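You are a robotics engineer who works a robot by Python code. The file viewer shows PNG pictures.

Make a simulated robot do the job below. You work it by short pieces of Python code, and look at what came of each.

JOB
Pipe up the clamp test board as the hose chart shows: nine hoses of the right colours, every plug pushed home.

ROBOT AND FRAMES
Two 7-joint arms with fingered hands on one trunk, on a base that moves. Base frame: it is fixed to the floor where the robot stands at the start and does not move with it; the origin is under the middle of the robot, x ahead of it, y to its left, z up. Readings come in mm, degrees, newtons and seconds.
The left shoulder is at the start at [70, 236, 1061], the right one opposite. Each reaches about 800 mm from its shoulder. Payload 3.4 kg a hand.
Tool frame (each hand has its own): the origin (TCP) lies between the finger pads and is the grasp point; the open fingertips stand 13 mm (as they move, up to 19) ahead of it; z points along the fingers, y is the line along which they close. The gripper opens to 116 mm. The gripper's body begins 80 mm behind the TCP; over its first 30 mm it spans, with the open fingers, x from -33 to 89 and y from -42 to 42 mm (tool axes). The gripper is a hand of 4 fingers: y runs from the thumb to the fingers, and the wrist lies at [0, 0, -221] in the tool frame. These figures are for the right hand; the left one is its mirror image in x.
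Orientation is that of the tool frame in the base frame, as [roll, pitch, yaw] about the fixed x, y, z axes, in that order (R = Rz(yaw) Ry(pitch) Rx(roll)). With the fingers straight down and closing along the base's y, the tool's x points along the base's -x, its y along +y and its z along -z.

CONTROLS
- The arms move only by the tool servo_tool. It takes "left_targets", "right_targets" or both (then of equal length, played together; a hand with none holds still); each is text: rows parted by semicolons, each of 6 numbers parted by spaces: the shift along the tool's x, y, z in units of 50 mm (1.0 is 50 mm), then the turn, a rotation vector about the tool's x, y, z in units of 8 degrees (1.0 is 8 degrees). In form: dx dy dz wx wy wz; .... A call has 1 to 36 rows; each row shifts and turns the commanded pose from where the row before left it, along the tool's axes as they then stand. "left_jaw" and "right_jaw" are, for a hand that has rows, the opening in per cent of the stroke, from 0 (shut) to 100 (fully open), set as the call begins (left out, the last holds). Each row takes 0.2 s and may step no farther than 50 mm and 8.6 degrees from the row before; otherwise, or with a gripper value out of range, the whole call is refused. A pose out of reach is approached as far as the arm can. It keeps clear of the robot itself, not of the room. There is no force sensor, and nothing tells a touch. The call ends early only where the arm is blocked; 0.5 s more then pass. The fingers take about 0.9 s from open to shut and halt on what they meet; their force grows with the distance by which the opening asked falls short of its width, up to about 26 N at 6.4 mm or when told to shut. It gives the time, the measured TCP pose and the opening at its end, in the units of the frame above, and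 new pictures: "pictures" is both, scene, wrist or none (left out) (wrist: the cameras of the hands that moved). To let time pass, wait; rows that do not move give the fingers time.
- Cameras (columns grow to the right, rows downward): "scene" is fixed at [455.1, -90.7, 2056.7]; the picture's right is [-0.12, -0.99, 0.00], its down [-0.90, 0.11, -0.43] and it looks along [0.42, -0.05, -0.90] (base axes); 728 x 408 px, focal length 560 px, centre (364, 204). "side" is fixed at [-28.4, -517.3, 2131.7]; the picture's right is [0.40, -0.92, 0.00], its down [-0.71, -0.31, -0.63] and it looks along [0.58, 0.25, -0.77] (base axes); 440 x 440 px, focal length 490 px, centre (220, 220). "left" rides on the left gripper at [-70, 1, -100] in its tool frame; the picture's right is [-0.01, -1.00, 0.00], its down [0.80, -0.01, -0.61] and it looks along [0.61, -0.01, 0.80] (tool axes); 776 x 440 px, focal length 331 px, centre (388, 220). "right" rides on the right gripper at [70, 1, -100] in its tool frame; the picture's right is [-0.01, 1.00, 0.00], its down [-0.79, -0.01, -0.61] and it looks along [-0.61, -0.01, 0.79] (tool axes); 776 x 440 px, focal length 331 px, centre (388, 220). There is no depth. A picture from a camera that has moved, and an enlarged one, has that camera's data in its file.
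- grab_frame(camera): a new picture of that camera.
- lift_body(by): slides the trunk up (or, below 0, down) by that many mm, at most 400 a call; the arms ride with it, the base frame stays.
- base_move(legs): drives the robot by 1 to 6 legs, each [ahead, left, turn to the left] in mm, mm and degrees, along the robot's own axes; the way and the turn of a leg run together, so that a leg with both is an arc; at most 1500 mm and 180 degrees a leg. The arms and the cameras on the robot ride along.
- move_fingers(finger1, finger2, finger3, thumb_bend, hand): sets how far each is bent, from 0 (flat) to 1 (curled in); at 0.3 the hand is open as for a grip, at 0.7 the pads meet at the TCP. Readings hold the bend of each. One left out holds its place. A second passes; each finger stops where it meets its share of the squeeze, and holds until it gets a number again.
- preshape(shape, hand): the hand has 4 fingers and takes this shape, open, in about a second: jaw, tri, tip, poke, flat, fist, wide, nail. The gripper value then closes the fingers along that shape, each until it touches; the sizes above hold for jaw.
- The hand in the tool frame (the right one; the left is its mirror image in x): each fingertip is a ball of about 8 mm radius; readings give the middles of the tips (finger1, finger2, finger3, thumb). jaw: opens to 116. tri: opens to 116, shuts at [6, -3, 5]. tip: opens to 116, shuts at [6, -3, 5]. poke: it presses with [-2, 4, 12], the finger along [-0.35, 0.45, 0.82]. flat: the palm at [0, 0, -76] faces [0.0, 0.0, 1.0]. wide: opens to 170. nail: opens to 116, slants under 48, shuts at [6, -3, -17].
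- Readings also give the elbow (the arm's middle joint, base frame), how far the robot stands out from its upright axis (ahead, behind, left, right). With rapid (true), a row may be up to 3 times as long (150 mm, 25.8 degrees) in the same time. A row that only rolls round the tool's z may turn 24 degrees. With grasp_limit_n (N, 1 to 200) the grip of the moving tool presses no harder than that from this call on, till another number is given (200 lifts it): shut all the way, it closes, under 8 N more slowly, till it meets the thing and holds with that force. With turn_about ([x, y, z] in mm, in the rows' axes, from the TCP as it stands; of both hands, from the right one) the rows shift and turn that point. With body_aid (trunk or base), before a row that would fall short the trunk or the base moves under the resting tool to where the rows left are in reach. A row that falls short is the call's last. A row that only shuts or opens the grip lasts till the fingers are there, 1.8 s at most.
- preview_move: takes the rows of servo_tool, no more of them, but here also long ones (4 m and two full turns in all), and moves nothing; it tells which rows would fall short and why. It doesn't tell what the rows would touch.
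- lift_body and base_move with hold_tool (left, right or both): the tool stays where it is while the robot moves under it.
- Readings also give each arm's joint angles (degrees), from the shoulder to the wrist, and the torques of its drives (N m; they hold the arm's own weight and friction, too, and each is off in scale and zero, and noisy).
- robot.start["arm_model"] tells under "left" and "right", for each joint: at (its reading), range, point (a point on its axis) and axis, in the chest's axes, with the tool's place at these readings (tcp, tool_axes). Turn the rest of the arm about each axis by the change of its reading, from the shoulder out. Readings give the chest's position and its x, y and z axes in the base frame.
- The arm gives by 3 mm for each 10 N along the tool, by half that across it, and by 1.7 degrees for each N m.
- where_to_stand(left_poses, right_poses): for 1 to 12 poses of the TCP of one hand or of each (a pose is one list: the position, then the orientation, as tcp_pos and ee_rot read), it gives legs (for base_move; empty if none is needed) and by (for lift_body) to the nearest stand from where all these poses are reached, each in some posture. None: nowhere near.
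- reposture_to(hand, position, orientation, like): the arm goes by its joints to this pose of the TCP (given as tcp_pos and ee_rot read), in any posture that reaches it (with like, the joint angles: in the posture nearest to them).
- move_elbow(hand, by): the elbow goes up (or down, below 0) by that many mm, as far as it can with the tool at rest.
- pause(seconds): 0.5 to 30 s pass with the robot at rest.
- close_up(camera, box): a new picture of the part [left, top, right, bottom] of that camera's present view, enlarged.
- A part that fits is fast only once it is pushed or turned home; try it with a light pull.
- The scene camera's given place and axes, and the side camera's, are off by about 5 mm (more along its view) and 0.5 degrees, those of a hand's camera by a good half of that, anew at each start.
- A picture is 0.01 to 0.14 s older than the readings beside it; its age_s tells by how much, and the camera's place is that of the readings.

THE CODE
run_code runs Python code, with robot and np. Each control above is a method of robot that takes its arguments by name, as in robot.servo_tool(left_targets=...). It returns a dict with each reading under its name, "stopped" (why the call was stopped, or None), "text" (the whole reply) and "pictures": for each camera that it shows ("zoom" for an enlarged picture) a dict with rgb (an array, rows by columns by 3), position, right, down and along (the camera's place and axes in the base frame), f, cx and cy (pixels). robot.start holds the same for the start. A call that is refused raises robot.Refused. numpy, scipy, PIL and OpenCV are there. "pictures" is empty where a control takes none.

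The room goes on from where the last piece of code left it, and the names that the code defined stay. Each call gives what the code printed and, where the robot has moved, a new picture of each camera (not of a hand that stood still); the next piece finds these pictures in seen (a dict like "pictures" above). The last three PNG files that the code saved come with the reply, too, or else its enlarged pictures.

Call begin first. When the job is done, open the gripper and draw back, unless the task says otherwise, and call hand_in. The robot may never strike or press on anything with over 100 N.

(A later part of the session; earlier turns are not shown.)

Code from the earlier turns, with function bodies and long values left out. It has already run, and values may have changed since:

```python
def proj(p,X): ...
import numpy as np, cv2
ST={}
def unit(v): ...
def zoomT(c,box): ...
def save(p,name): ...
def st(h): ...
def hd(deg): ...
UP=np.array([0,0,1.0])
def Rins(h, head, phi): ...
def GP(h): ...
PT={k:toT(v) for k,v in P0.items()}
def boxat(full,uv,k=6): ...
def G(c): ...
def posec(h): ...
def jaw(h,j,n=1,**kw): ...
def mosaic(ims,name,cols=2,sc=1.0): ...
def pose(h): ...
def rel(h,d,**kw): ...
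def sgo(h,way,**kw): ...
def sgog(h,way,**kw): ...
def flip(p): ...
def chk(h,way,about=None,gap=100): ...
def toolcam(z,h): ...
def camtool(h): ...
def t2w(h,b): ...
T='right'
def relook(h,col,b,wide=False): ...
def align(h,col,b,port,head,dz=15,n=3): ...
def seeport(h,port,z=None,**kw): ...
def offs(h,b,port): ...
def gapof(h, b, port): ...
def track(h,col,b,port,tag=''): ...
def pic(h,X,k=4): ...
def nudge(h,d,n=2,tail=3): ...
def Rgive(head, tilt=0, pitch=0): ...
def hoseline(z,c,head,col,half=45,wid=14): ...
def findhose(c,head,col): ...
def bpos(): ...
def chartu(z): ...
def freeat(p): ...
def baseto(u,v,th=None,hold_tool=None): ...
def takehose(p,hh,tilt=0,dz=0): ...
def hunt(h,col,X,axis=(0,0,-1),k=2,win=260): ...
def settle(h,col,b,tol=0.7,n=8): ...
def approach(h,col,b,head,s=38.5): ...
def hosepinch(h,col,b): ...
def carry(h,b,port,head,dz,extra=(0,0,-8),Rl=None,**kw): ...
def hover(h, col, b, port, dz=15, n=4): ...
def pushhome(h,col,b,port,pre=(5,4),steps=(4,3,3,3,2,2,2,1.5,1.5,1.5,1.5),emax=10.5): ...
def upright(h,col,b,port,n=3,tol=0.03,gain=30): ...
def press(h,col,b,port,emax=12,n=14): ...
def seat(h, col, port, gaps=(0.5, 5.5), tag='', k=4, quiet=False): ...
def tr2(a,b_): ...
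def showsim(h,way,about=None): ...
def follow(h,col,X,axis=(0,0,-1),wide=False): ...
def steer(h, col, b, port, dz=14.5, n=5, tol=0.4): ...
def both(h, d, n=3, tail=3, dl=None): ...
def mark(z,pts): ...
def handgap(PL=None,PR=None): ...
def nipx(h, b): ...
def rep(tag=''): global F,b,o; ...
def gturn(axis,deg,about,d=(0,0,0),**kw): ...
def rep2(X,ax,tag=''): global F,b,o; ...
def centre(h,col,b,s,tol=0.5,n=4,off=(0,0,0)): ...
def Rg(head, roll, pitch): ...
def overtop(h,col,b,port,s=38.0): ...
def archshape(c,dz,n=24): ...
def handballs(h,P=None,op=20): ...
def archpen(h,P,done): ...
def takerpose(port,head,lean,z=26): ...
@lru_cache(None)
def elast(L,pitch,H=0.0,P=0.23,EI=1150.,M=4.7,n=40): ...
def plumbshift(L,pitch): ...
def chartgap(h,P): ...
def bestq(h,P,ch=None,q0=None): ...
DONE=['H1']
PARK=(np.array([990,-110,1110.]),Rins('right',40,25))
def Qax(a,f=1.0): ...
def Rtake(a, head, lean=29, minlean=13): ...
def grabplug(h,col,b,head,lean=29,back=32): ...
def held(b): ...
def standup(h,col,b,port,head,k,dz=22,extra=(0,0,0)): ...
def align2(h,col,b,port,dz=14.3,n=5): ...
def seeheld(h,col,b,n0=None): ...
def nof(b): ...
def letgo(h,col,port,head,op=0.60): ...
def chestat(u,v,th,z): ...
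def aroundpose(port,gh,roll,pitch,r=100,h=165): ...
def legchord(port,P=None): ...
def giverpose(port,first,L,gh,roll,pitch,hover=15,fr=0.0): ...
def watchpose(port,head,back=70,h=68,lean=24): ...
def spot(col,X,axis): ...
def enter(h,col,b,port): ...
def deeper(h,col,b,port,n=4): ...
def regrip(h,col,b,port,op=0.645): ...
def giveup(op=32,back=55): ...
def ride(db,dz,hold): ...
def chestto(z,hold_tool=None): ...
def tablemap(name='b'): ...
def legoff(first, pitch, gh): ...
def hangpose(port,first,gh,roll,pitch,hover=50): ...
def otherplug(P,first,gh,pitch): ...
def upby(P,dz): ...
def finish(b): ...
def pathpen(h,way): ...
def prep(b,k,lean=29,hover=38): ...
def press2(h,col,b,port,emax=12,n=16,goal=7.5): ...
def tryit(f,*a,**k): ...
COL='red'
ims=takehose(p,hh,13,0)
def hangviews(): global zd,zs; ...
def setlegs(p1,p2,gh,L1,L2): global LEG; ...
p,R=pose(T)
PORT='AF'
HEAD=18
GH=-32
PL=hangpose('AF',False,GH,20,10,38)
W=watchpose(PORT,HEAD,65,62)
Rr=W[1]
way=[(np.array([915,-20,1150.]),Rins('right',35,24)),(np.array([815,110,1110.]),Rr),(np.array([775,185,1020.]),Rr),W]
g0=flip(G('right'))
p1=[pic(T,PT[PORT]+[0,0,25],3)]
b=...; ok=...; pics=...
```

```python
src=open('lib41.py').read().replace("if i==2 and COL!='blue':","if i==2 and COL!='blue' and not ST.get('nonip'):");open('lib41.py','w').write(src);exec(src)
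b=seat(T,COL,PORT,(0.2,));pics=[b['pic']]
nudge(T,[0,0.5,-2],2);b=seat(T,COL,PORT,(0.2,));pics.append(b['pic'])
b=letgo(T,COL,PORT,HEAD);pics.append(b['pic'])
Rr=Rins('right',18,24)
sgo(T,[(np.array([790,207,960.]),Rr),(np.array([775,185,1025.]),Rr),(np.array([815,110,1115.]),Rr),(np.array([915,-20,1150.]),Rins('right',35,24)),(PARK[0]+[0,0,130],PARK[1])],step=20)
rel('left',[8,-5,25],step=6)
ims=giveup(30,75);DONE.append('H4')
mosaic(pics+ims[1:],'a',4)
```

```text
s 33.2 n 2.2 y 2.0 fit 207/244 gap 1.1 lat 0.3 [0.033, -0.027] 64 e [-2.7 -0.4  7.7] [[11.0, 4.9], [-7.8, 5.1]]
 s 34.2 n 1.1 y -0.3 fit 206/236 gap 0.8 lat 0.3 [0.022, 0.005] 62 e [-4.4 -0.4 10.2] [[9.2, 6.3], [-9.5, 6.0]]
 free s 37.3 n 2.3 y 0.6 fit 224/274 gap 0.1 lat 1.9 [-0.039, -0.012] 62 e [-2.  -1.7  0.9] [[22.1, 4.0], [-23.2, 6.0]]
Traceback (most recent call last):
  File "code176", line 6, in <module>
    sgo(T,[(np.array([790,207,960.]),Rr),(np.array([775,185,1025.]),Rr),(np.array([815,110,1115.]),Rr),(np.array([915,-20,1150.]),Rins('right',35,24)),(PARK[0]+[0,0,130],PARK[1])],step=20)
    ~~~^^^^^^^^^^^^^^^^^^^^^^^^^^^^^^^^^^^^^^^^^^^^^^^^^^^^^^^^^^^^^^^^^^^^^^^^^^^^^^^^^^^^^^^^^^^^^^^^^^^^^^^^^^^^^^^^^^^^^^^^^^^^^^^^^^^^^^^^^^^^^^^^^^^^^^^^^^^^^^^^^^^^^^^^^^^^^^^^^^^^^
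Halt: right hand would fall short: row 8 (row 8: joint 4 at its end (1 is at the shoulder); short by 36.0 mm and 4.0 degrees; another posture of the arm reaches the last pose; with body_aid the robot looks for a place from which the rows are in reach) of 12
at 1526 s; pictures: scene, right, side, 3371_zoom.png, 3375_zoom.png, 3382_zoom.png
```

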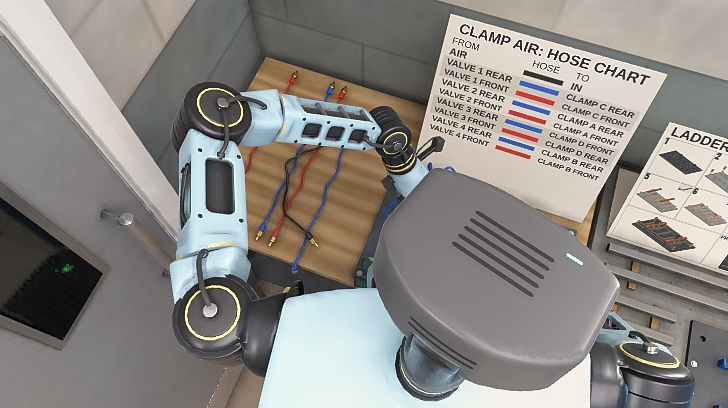

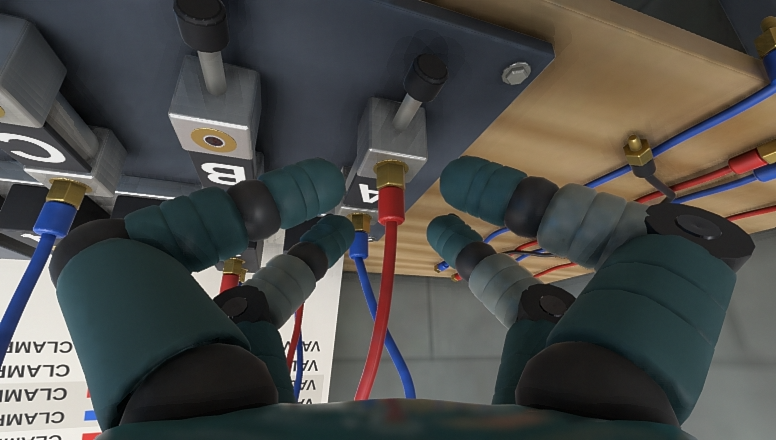

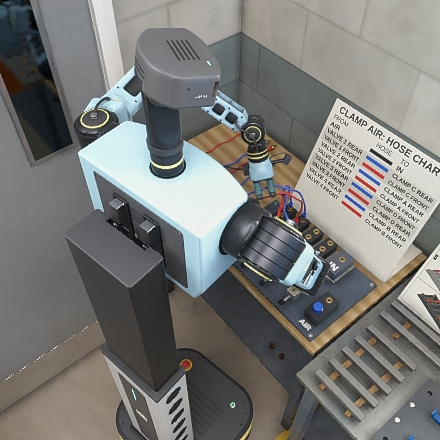

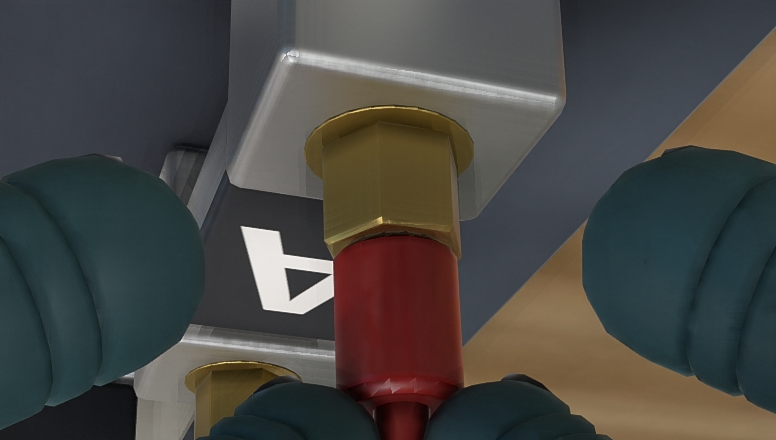

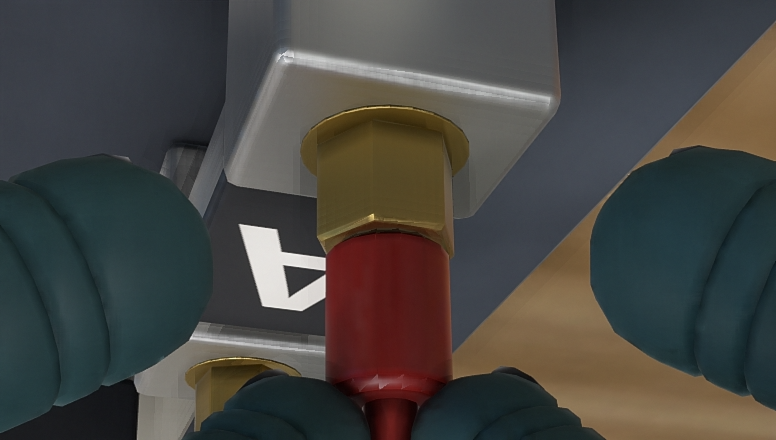

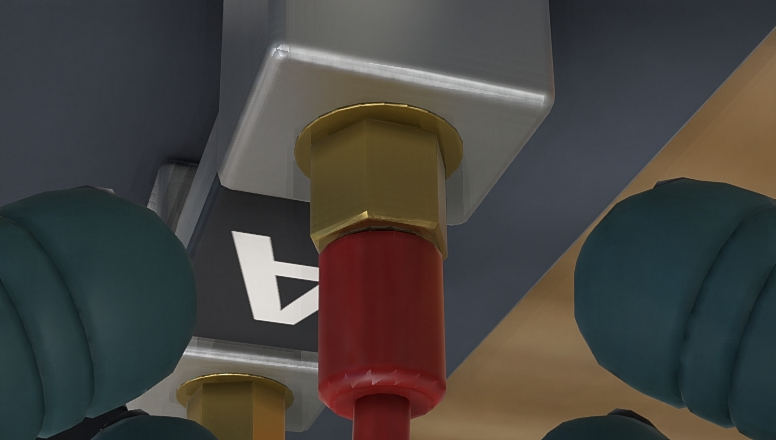

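```python
Rr=Rins('right',18,46);g=PT['AF']-hd(18)*72+[0,0,26]
print(chk('right',[(g-Rr@GP('right'),Rr)]))
sgog('right',[(PT['AF']-hd(18)*72+[0,0,48],Rins('right',18,30)),(g,Rr)],step=10,astep=4,tail=2)
def lowpic(h,port,k=6):
    p,R=posec(h);ct=camtool(h);c=R.T@(PT[port]-p);z=toolcam(zoomT(h,boxat(ct,proj(ct,c+R.T@UP*6),k)),h);v=R@unit(c-ct['position'])
    sc=z['f']/np.linalg.norm(c-ct['position']);print(port,'elev %.1f px/mm %.1f'%(np.degrees(np.arcsin(-v[2])),sc));im=z['rgb'][::-1,::-1][70:370,238:538]
    return cv2.resize(np.ascontiguousarray(im),None,fx=2,fy=2,interpolation=cv2.INTER_CUBIC)
mosaic([lowpic('right','AF'),lowpic('right','CF'),lowpic('right','AR')],'a',3)
```

```text
None
AF elev 9.6 px/mm 9.3
CF elev 8.9 px/mm 8.8
AR elev 7.2 px/mm 7.1
at 1529 s; pictures: scene, right, side, a.png
```

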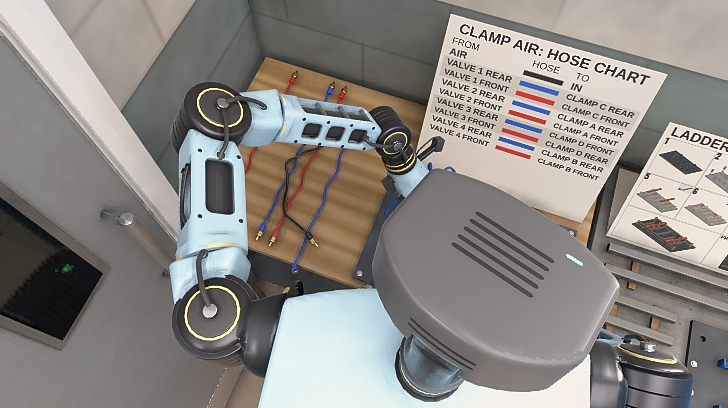

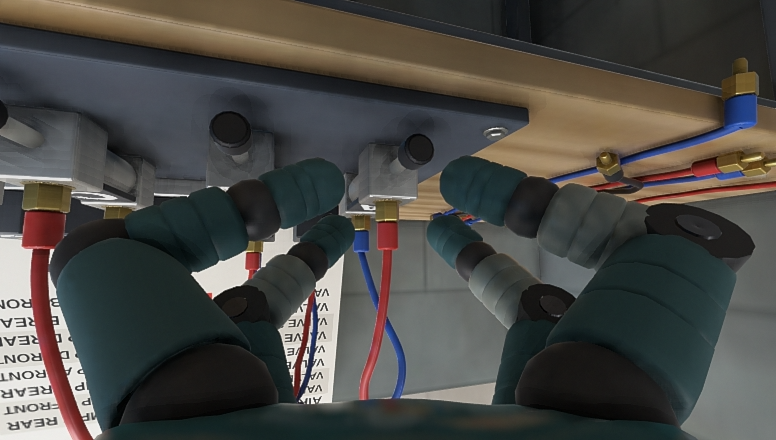

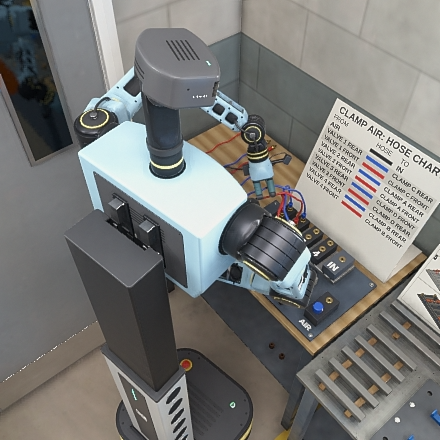

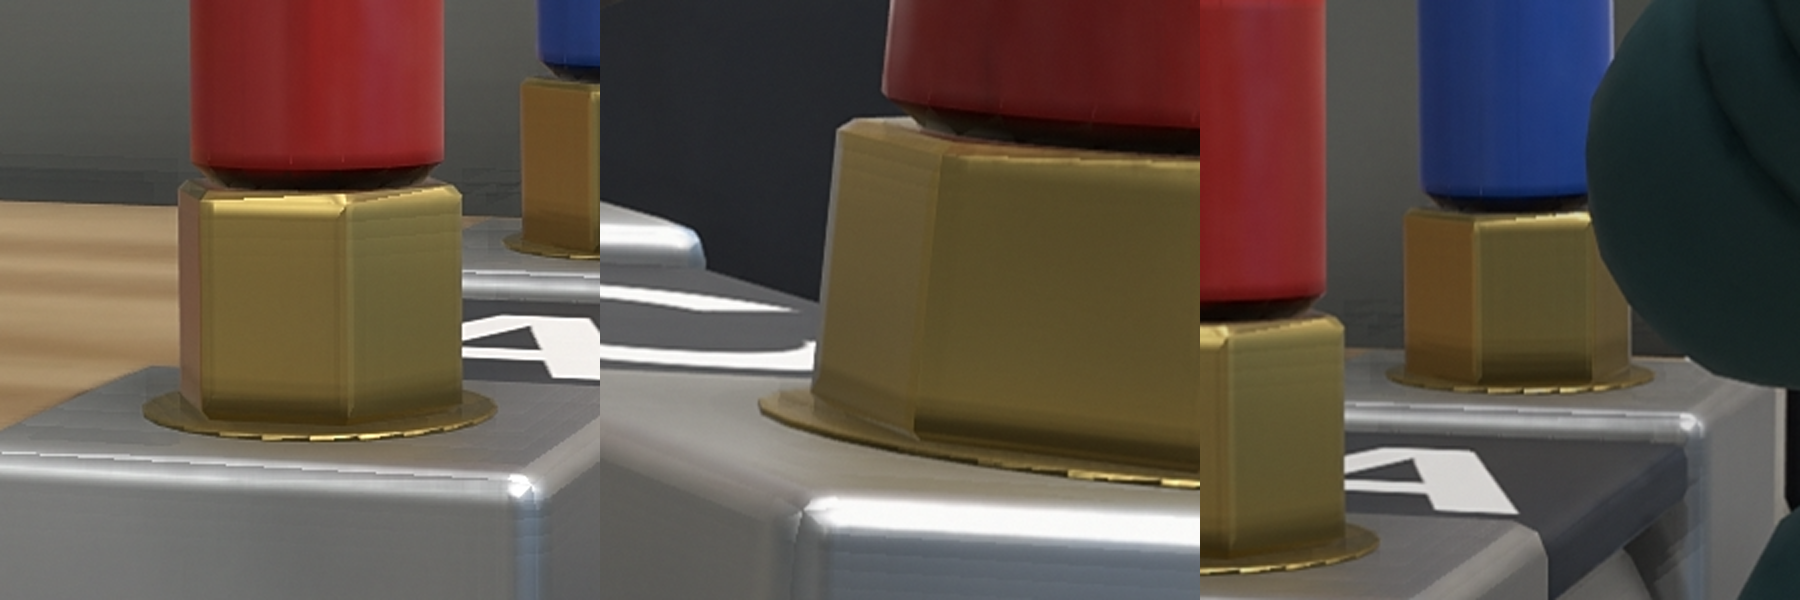

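```python
rel('left',[8,-5,25],step=6)
ims=giveup(30,75);DONE.append('H4')
jaw('left',12);sgo('left',[(np.array([1000,300,1170.]),Rg(-10,12,0)),(np.array([1040,430,1110.]),Rg(0,5,4))],step=20);st('left')
Rr=Rins('right',18,26)
way=[(np.array([780,205,960.]),Rr),(np.array([790,195,1040.]),Rr),(np.array([850,160,1150.]),Rr),(np.array([940,50,1160.]),Rins('right',30,26)),(PARK[0]+[0,0,130],PARK[1])];print(pathpen(T,way))
sgo(T,way,step=20)
mosaic(ims,'a',4);tablemap()
```

```text
left p [1042.3  429.1 1110.8] z [0.07, -0.08, -0.99] x [-1.0, 0.0, -0.07] q [99, 33, -124, 67, -67, 62, -75] elb [ 744.7  502.  1443.3] w 13.4
[57, 56, 57, 72, 92]
at 1549 s; pictures: scene, right, left, side, a.png, b.png
```

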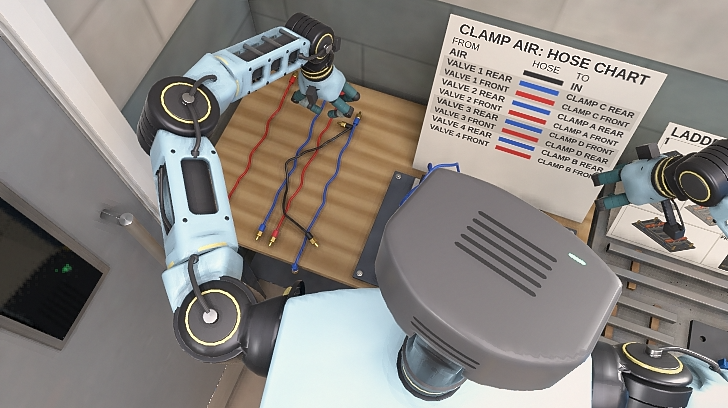

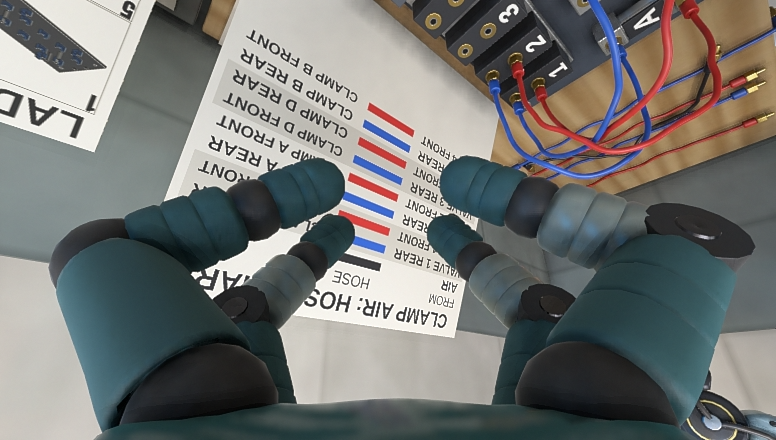

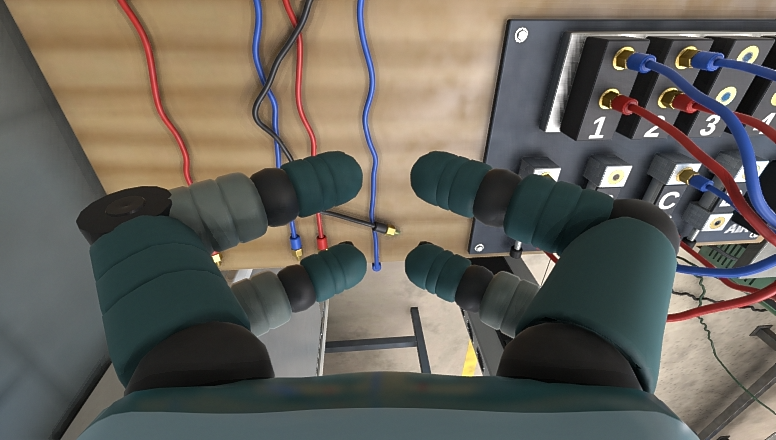

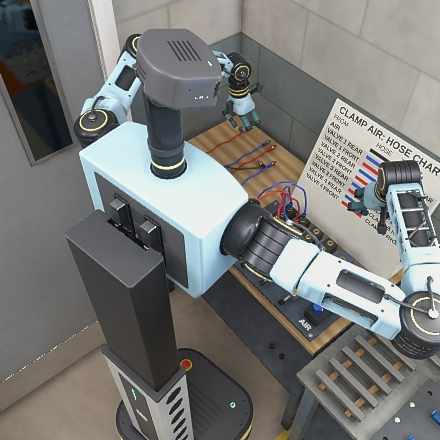

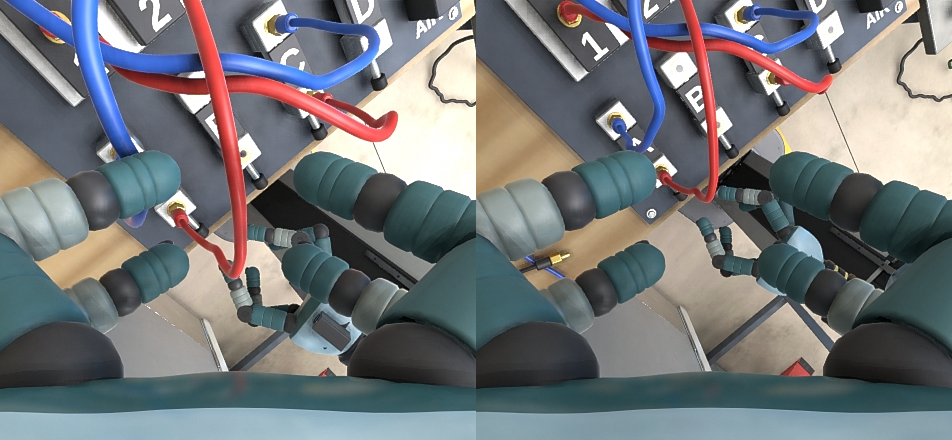

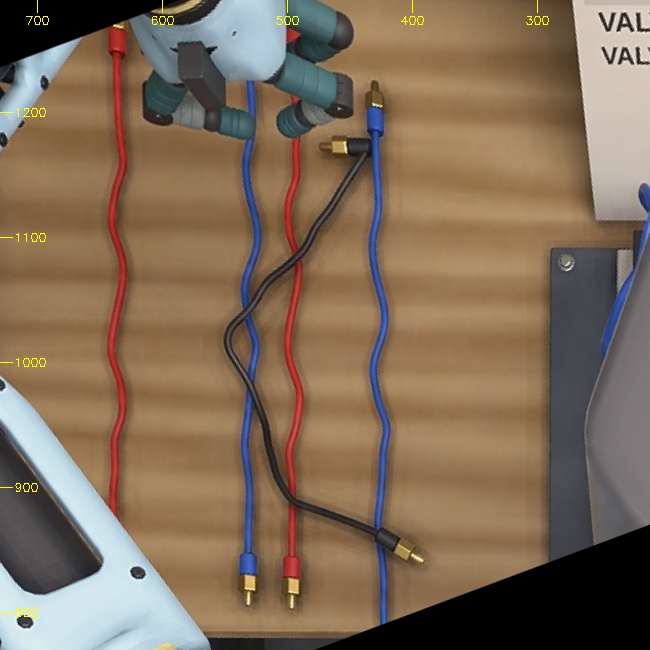

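```python
LEG=[((86,0,-175),212),((-92,0,-116),160)]
for port,done in(('3F',DONE),('3R',DONE+['H6'])):
  for gh in(0,15,30):
    for ro,pi in((20,0),(35,0),(35,-15)):
        P=hangpose(port,True,gh,ro,pi,38);P2=(P[0]+hd(gh)*22-[0,0,20],P[1])
        print(port,gh,ro,pi,P[0].round(),[(handgap(P,takerpose(port,t,24,61))[0],handgap(P2,takerpose(port,t,29,36))[0]) for t in(80,95)],min(archpen('left',P2,done).values()),otherplug(P,True,gh,pi).round(),bestq('left',P,q0=[96,14,-120,100,-110,55,0])[0])
print([ (t,bestq('right',takerpose('3F',t,29))[0],bestq('right',takerpose('3R',t,29))[0],chartgap('right',takerpose('3R',t,20,60))) for t in(80,90,100)])
for th in(10,0,-10):
  for z in(1200,1250): print(th,z,bestq('left',(np.array([1025,637,861.]),Rg(0,0,0)),chestat(503,88,th,z)),bestq('left',(np.array([1025,637,925.]),Rg(0,0,4)),chestat(503,88,th,z)))
print(ST['stands out'])
```

```text
3F 0 20 0 [ 915.   75. 1141.] [(33.0, 37.0), (56.0, 56.0)] 43 [ 794.   80. 1009.] 38
3F 0 35 0 [ 915.   73. 1142.] [(46.0, 51.0), (66.0, 69.0)] 31 [ 794.   80. 1009.] 44
3F 0 35 -15 [ 927.   73. 1160.] [(35.0, 48.0), (50.0, 60.0)] 41 [ 798.   80. 1046.] 40
3F 15 20 0 [ 920.   47. 1141.] [(10.0, 19.0), (33.0, 37.0)] 47 [ 802.   20. 1009.] 33
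3F 15 35 0 [ 921.   44. 1142.] [(24.0, 33.0), (46.0, 51.0)] 31 [ 802.   20. 1009.] 41
3F 15 35 -15 [ 932.   47. 1160.] [(19.0, 36.0), (35.0, 48.0)] 44 [ 805.   20. 1046.] 41
3F 30 20 0 [ 932.   21. 1141.] [(-13.0, 4.0), (10.0, 19.0)] 52 [ 825.  -36. 1009.] 27
3F 30 35 0 [ 933.   18. 1142.] [(2.0, 16.0), (24.0, 33.0)] 36 [ 825.  -36. 1009.] 37
3F 30 35 -15 [ 944.   24. 1160.] [(2.0, 25.0), (19.0, 36.0)] 47 [ 828.  -35. 1046.] 39
3R 0 20 0 [ 950.   75. 1141.] [(33.0, 37.0), (56.0, 56.0)] 34 [ 829.   79. 1009.] 35
3R 0 35 0 [ 950.   72. 1142.] [(46.0, 51.0), (66.0, 69.0)] 23 [ 829.   79. 1009.] 43
3R 0 35 -15 [ 962.   72. 1160.] [(35.0, 48.0), (50.0, 60.0)] 36 [ 833.   79. 1046.] 35
3R 15 20 0 [ 955.   47. 1141.] [(10.0, 19.0), (33.0, 37.0)] 36 [ 837.   19. 1009.] 30
3R 15 35 0 [ 956.   44. 1142.] [(24.0, 33.0), (46.0, 51.0)] 25 [ 837.   19. 1009.] 40
3R 15 35 -15 [ 967.   47. 1160.] [(19.0, 36.0), (35.0, 48.0)] 35 [ 840.   20. 1046.] 36
3R 30 20 0 [ 967.   20. 1141.] [(-13.0, 4.0), (10.0, 19.0)] 28 [ 860.  -36. 1009.] 24
3R 30 35 0 [ 968.   18. 1142.] [(2.0, 16.0), (24.0, 33.0)] 25 [ 860.  -36. 1009.] 34
3R 30 35 -15 [ 979.   24. 1160.] [(2.0, 25.0), (19.0, 36.0)] 39 [ 863.  -35. 1046.] 35
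[(80, 39, 30, 33), (90, 22, 14, 23), (100, 7, -2, 15)]
10 1200 (-8, [80, 27, -116, 11, -62, 74, -117], [761.0, 473.0, 1145.0]) (30, [86, 40, -97, 33, -83, 79, -107], [730.0, 521.0, 1182.0])
10 1250 (-16, [76, 26, -121, 11, -55, 67, -117], [756.0, 470.0, 1172.0]) (21, [80, 35, -94, 24, -82, 74, -112], [743.0, 502.0, 1205.0])
0 1200 (37, [78, 55, -95, 40, -83, 75, -106], [750.0, 529.0, 1159.0]) (37, [87, 64, -97, 54, -84, 77, -100], [719.0, 556.0, 1189.0])
0 1250 (24, [70, 47, -93, 26, -80, 70, -112], [769.0, 503.0, 1179.0]) (43, [79, 61, -95, 50, -84, 72, -102], [727.0, 549.0, 1218.0])
-10 1200 (42, [74, 76, -94, 54, -82, 72, -103], [748.0, 545.0, 1172.0]) (37, [83, 84, -93, 65, -86, 77, -99], [718.0, 561.0, 1192.0])
-10 1250 (43, [66, 70, -93, 46, -78, 66, -106], [764.0, 531.0, 1200.0]) (45, [75, 81, -93, 61, -83, 69, -101], [728.0, 556.0, 1230.0])
[680.0, 263.0, 440.0, 576.0]
at 1549 s; pictures: none, as the robot has not moved
```

```python
import re, glob
srcs={}
files=sorted(glob.glob('lib*.py'), key=lambda f:int(re.sub(r'\D','',f) or 1))
import ast
for f in files:
    s=open(f).read()
    try: t=ast.parse(s)
    except Exception as e: print(f,e); continue
    for n in t.body:
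        if isinstance(n,ast.FunctionDef): srcs[n.name]=(f,ast.get_source_segment(s,n))
def src(*names):
    for n in names:
        print('#',srcs[n][0] if n in srcs else 'NOT SAVED', n); 
        if n in srcs: print(srcs[n][1])
src('go','gog','sgo','chk','st','pose','gp','Rg','Rins','base','baseto','chestto','ride','_ride0','freeat','takehose','findhose','hoseline','tablemap','hangviews','setlegs','legoff','hangpose','otherplug','upby','watchpose','aroundpose','legchord')
```

```text
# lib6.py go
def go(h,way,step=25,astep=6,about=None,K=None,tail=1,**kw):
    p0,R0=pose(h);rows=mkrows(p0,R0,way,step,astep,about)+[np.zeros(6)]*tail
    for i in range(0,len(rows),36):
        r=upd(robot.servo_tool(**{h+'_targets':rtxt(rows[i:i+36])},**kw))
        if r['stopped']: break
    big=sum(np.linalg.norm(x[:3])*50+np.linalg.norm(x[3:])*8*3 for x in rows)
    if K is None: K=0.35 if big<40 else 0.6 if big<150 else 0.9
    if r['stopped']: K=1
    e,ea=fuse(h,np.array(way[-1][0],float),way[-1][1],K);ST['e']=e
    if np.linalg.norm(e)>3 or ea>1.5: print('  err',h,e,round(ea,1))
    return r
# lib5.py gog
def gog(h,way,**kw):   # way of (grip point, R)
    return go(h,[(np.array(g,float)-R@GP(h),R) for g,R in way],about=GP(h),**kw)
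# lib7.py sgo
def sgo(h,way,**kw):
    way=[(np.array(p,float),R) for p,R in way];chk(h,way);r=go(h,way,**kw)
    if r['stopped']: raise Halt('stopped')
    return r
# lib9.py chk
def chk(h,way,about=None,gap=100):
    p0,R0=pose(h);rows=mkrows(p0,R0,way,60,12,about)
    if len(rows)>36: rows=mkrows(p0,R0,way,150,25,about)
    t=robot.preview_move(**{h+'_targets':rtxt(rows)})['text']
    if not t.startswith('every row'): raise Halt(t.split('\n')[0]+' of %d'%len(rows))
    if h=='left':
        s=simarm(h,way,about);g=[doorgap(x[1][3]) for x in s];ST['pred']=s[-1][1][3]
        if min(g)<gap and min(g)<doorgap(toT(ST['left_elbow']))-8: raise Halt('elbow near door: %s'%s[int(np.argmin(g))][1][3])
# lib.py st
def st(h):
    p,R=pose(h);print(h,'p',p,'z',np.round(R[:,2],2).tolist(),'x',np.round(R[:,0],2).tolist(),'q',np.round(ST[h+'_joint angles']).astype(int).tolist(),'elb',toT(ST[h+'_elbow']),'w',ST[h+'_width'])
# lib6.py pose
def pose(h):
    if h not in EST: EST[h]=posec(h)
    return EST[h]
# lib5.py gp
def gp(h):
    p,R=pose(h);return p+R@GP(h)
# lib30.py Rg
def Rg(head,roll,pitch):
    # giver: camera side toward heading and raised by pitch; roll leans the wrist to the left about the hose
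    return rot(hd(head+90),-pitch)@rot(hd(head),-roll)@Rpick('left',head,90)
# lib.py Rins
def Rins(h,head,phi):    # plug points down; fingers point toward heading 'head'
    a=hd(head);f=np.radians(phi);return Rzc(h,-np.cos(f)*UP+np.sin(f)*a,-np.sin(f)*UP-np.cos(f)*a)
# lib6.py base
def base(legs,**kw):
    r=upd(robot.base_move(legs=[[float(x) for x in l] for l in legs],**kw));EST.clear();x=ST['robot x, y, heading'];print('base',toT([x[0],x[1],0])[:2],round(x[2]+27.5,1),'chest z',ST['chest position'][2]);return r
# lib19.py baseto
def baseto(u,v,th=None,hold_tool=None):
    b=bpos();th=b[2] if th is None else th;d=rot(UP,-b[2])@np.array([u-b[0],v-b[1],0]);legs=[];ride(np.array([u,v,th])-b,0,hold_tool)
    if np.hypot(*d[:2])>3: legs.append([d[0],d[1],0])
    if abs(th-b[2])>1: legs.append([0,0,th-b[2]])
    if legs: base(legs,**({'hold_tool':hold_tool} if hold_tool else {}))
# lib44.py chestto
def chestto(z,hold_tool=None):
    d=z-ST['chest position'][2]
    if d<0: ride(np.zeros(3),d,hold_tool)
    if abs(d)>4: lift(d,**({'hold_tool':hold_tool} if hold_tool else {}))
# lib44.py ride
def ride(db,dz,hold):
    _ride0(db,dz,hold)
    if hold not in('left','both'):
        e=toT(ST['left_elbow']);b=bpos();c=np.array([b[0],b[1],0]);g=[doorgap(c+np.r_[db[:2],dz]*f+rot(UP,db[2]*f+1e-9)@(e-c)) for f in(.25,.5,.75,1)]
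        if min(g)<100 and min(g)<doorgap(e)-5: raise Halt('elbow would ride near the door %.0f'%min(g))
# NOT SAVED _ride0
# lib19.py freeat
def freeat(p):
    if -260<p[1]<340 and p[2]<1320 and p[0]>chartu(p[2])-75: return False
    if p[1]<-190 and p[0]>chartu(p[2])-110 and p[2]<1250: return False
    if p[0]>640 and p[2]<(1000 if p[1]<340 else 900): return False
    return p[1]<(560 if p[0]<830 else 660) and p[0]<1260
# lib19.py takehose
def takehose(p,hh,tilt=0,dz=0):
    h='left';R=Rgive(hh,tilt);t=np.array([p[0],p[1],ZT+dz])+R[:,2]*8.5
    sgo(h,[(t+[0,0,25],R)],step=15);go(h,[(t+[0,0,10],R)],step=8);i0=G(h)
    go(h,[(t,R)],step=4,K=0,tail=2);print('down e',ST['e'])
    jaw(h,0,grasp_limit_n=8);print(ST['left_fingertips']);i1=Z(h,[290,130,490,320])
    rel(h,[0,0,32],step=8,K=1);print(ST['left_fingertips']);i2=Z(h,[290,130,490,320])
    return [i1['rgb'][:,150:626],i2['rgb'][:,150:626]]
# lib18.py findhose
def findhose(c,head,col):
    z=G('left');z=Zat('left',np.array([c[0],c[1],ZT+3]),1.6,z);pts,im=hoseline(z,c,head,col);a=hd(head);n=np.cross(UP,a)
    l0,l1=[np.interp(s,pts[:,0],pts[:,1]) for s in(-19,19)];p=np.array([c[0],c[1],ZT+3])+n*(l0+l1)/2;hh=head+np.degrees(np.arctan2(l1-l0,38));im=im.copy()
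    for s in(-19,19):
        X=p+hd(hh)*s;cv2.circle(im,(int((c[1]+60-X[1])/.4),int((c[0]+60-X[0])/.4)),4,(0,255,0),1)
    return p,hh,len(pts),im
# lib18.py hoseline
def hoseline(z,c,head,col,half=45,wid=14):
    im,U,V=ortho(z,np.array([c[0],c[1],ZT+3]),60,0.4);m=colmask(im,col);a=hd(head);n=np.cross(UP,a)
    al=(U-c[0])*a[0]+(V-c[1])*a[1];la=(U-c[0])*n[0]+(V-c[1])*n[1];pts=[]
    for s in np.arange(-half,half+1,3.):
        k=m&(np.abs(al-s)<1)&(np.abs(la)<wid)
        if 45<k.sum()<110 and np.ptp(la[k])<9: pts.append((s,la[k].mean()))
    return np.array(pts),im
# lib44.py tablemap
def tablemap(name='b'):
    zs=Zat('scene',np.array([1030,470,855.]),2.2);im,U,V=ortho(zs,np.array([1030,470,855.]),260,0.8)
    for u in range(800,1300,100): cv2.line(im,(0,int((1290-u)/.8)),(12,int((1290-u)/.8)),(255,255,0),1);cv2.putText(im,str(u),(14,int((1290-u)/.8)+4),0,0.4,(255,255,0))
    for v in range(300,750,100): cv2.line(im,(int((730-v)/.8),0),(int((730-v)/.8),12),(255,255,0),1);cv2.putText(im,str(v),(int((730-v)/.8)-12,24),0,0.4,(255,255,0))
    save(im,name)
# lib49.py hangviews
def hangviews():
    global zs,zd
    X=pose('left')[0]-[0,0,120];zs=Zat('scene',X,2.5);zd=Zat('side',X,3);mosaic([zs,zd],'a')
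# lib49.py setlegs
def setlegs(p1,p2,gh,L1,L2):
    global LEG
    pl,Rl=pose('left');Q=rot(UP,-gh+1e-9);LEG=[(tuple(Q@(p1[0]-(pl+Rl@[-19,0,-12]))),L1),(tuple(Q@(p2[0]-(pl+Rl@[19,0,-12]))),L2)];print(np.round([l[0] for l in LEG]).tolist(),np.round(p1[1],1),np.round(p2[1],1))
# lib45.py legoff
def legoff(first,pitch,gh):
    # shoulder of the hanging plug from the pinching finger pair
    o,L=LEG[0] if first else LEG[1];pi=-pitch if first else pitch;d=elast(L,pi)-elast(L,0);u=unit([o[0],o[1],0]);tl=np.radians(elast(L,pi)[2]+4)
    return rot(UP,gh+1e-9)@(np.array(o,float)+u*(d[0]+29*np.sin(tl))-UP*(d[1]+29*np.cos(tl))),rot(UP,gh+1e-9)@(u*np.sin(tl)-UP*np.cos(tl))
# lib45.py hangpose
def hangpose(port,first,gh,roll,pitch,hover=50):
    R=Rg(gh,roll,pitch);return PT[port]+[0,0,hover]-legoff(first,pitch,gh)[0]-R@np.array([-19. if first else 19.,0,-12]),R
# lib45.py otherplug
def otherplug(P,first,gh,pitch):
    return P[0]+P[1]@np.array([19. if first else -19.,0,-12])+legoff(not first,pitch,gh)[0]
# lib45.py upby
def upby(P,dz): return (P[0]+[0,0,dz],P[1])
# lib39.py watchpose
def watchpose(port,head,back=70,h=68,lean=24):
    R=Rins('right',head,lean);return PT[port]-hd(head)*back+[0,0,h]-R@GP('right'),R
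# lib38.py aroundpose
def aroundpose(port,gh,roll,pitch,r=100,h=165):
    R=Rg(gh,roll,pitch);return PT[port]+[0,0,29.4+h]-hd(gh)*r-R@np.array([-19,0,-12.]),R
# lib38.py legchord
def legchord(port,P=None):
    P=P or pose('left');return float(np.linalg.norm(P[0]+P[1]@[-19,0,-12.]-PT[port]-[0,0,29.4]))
at 1549 s; pictures: none, as the robot has not moved
```

```python
src('spot','prep','finish','grabplug','standup','align2','enter','deeper','regrip','press2','letgo','giveup','seat','lowpic','nudge','pathpen','archpen','archshape','handgap','chartgap','showsim','bestq','Rtake','seeheld','held','nof','tryit')
```

```text
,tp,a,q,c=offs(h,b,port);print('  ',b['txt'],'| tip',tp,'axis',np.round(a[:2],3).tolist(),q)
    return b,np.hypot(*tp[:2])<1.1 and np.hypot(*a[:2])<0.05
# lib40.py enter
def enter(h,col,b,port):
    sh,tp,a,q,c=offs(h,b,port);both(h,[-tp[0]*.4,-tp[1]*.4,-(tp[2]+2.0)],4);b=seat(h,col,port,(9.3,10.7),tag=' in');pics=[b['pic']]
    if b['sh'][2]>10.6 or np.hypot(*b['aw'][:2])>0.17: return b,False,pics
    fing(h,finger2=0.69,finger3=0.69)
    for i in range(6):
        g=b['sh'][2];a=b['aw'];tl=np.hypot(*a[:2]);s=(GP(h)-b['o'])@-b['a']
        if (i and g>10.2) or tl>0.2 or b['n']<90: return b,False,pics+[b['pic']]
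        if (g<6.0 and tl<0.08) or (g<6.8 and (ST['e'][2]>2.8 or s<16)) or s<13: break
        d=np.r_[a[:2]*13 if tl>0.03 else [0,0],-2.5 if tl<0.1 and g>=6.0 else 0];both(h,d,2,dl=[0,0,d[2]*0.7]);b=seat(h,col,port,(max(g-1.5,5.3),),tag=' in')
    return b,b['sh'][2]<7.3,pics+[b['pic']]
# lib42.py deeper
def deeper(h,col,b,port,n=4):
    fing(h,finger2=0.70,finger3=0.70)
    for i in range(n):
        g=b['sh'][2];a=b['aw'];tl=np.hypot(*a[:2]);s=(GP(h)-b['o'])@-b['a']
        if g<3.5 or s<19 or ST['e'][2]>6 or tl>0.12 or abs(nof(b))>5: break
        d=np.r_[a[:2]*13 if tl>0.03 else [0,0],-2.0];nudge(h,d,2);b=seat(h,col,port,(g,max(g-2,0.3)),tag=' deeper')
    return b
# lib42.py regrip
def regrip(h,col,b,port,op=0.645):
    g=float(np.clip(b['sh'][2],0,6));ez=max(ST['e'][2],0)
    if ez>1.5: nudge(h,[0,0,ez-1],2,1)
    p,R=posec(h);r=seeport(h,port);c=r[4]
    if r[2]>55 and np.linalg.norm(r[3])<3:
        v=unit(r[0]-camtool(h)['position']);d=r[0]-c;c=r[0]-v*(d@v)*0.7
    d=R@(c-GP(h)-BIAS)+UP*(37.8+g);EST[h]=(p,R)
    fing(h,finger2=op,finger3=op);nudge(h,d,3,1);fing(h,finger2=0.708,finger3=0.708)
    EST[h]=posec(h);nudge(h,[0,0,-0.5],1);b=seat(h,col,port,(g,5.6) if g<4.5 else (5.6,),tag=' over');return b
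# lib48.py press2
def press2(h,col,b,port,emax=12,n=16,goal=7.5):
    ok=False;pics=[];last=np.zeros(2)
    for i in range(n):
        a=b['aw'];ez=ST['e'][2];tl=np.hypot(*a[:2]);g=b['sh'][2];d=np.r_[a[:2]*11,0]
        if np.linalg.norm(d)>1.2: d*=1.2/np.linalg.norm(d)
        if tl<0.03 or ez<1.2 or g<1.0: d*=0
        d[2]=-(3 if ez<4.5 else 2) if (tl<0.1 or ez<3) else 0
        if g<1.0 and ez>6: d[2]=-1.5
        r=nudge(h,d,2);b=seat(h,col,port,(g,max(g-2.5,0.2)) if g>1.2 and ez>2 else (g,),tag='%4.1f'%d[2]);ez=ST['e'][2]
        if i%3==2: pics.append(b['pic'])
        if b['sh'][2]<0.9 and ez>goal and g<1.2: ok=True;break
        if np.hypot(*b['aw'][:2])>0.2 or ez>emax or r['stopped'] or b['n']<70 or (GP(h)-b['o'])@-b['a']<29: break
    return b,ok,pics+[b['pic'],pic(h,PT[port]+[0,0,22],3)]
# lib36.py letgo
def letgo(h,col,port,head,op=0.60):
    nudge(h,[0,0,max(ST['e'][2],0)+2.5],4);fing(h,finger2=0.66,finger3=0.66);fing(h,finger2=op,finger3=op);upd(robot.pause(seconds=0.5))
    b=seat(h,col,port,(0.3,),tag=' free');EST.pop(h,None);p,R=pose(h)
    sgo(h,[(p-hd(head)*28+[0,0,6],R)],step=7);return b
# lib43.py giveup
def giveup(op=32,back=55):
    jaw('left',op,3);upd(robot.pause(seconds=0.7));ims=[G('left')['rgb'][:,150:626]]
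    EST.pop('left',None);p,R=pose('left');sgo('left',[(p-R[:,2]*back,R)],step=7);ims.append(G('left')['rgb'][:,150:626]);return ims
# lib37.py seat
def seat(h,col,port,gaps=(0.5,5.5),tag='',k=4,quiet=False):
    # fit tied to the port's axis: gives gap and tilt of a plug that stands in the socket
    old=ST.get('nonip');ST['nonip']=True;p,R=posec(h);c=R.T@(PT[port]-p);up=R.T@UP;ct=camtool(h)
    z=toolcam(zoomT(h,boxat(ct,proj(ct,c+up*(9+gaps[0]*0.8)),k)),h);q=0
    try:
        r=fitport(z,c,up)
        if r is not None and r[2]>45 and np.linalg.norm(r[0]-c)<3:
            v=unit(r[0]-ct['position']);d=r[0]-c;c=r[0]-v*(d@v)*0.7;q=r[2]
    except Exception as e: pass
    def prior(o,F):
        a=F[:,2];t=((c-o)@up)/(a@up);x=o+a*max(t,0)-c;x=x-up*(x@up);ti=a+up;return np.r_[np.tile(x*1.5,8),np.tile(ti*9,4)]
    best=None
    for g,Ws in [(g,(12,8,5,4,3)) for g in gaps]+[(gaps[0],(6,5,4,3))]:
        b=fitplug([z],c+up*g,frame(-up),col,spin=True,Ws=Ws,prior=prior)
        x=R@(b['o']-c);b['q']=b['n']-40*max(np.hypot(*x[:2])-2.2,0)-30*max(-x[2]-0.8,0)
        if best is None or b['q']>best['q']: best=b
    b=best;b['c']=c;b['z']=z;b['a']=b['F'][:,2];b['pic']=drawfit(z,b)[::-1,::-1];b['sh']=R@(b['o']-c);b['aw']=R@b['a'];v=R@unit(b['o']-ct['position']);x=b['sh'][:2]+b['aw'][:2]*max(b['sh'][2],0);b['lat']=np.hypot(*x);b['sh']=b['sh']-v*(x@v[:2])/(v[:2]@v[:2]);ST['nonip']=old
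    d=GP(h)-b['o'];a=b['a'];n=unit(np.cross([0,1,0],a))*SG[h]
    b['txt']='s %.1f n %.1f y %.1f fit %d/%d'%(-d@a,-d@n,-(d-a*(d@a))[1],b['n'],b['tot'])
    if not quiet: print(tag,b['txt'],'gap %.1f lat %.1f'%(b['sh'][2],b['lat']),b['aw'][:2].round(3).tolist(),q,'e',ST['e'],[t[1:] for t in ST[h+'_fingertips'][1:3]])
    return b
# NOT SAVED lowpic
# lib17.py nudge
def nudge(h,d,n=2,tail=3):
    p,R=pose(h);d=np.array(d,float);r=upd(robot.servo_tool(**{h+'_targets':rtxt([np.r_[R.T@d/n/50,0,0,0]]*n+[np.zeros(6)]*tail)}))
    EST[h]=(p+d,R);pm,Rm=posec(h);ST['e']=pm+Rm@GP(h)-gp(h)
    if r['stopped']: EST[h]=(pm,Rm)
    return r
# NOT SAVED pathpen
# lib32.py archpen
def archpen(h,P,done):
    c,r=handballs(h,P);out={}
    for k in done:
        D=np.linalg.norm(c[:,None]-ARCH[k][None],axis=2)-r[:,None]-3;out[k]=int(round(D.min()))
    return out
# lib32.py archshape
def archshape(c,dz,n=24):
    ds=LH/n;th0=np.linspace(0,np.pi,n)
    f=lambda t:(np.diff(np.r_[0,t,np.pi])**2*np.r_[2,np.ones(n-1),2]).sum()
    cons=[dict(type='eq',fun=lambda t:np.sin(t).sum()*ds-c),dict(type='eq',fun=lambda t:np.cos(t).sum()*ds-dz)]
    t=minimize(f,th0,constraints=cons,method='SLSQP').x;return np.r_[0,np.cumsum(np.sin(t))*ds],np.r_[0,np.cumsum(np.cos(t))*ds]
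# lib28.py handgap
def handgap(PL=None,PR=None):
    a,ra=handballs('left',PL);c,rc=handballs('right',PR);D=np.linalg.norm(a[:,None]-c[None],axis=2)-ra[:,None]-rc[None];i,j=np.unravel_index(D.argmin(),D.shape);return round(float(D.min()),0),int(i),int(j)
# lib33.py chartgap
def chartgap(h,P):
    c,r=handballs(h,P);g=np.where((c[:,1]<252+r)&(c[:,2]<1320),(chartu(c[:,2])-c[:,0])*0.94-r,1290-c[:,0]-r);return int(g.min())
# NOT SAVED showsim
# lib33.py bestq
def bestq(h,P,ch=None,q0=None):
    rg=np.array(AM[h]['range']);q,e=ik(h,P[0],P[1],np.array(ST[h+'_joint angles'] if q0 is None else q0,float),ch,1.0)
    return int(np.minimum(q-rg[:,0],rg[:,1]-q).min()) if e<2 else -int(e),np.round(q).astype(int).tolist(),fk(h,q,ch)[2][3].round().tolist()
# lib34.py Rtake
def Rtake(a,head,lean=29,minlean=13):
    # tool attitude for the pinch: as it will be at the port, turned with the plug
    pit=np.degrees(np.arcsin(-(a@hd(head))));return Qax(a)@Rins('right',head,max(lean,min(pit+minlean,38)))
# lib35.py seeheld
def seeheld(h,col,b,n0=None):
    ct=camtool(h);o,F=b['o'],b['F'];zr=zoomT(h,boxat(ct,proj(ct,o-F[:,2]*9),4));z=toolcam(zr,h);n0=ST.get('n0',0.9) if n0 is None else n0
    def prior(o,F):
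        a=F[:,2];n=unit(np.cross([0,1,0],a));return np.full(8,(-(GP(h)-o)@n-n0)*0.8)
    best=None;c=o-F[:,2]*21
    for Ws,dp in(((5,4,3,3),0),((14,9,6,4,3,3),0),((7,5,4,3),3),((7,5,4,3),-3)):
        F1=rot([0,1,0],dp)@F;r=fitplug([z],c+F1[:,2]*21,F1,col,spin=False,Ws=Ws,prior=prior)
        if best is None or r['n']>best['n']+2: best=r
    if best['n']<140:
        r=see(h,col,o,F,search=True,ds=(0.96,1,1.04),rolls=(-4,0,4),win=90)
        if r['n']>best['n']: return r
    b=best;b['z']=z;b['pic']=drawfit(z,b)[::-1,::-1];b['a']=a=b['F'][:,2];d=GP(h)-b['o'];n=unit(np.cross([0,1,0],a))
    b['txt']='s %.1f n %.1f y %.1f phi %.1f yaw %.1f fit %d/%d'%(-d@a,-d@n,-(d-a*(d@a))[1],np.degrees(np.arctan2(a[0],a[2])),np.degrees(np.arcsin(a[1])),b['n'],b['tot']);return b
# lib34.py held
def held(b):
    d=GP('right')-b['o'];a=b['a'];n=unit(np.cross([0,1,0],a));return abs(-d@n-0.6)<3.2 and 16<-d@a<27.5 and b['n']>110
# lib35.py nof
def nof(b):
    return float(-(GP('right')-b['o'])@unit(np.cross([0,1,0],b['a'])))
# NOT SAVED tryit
at 1549 s; pictures: none, as the robot has not moved
```

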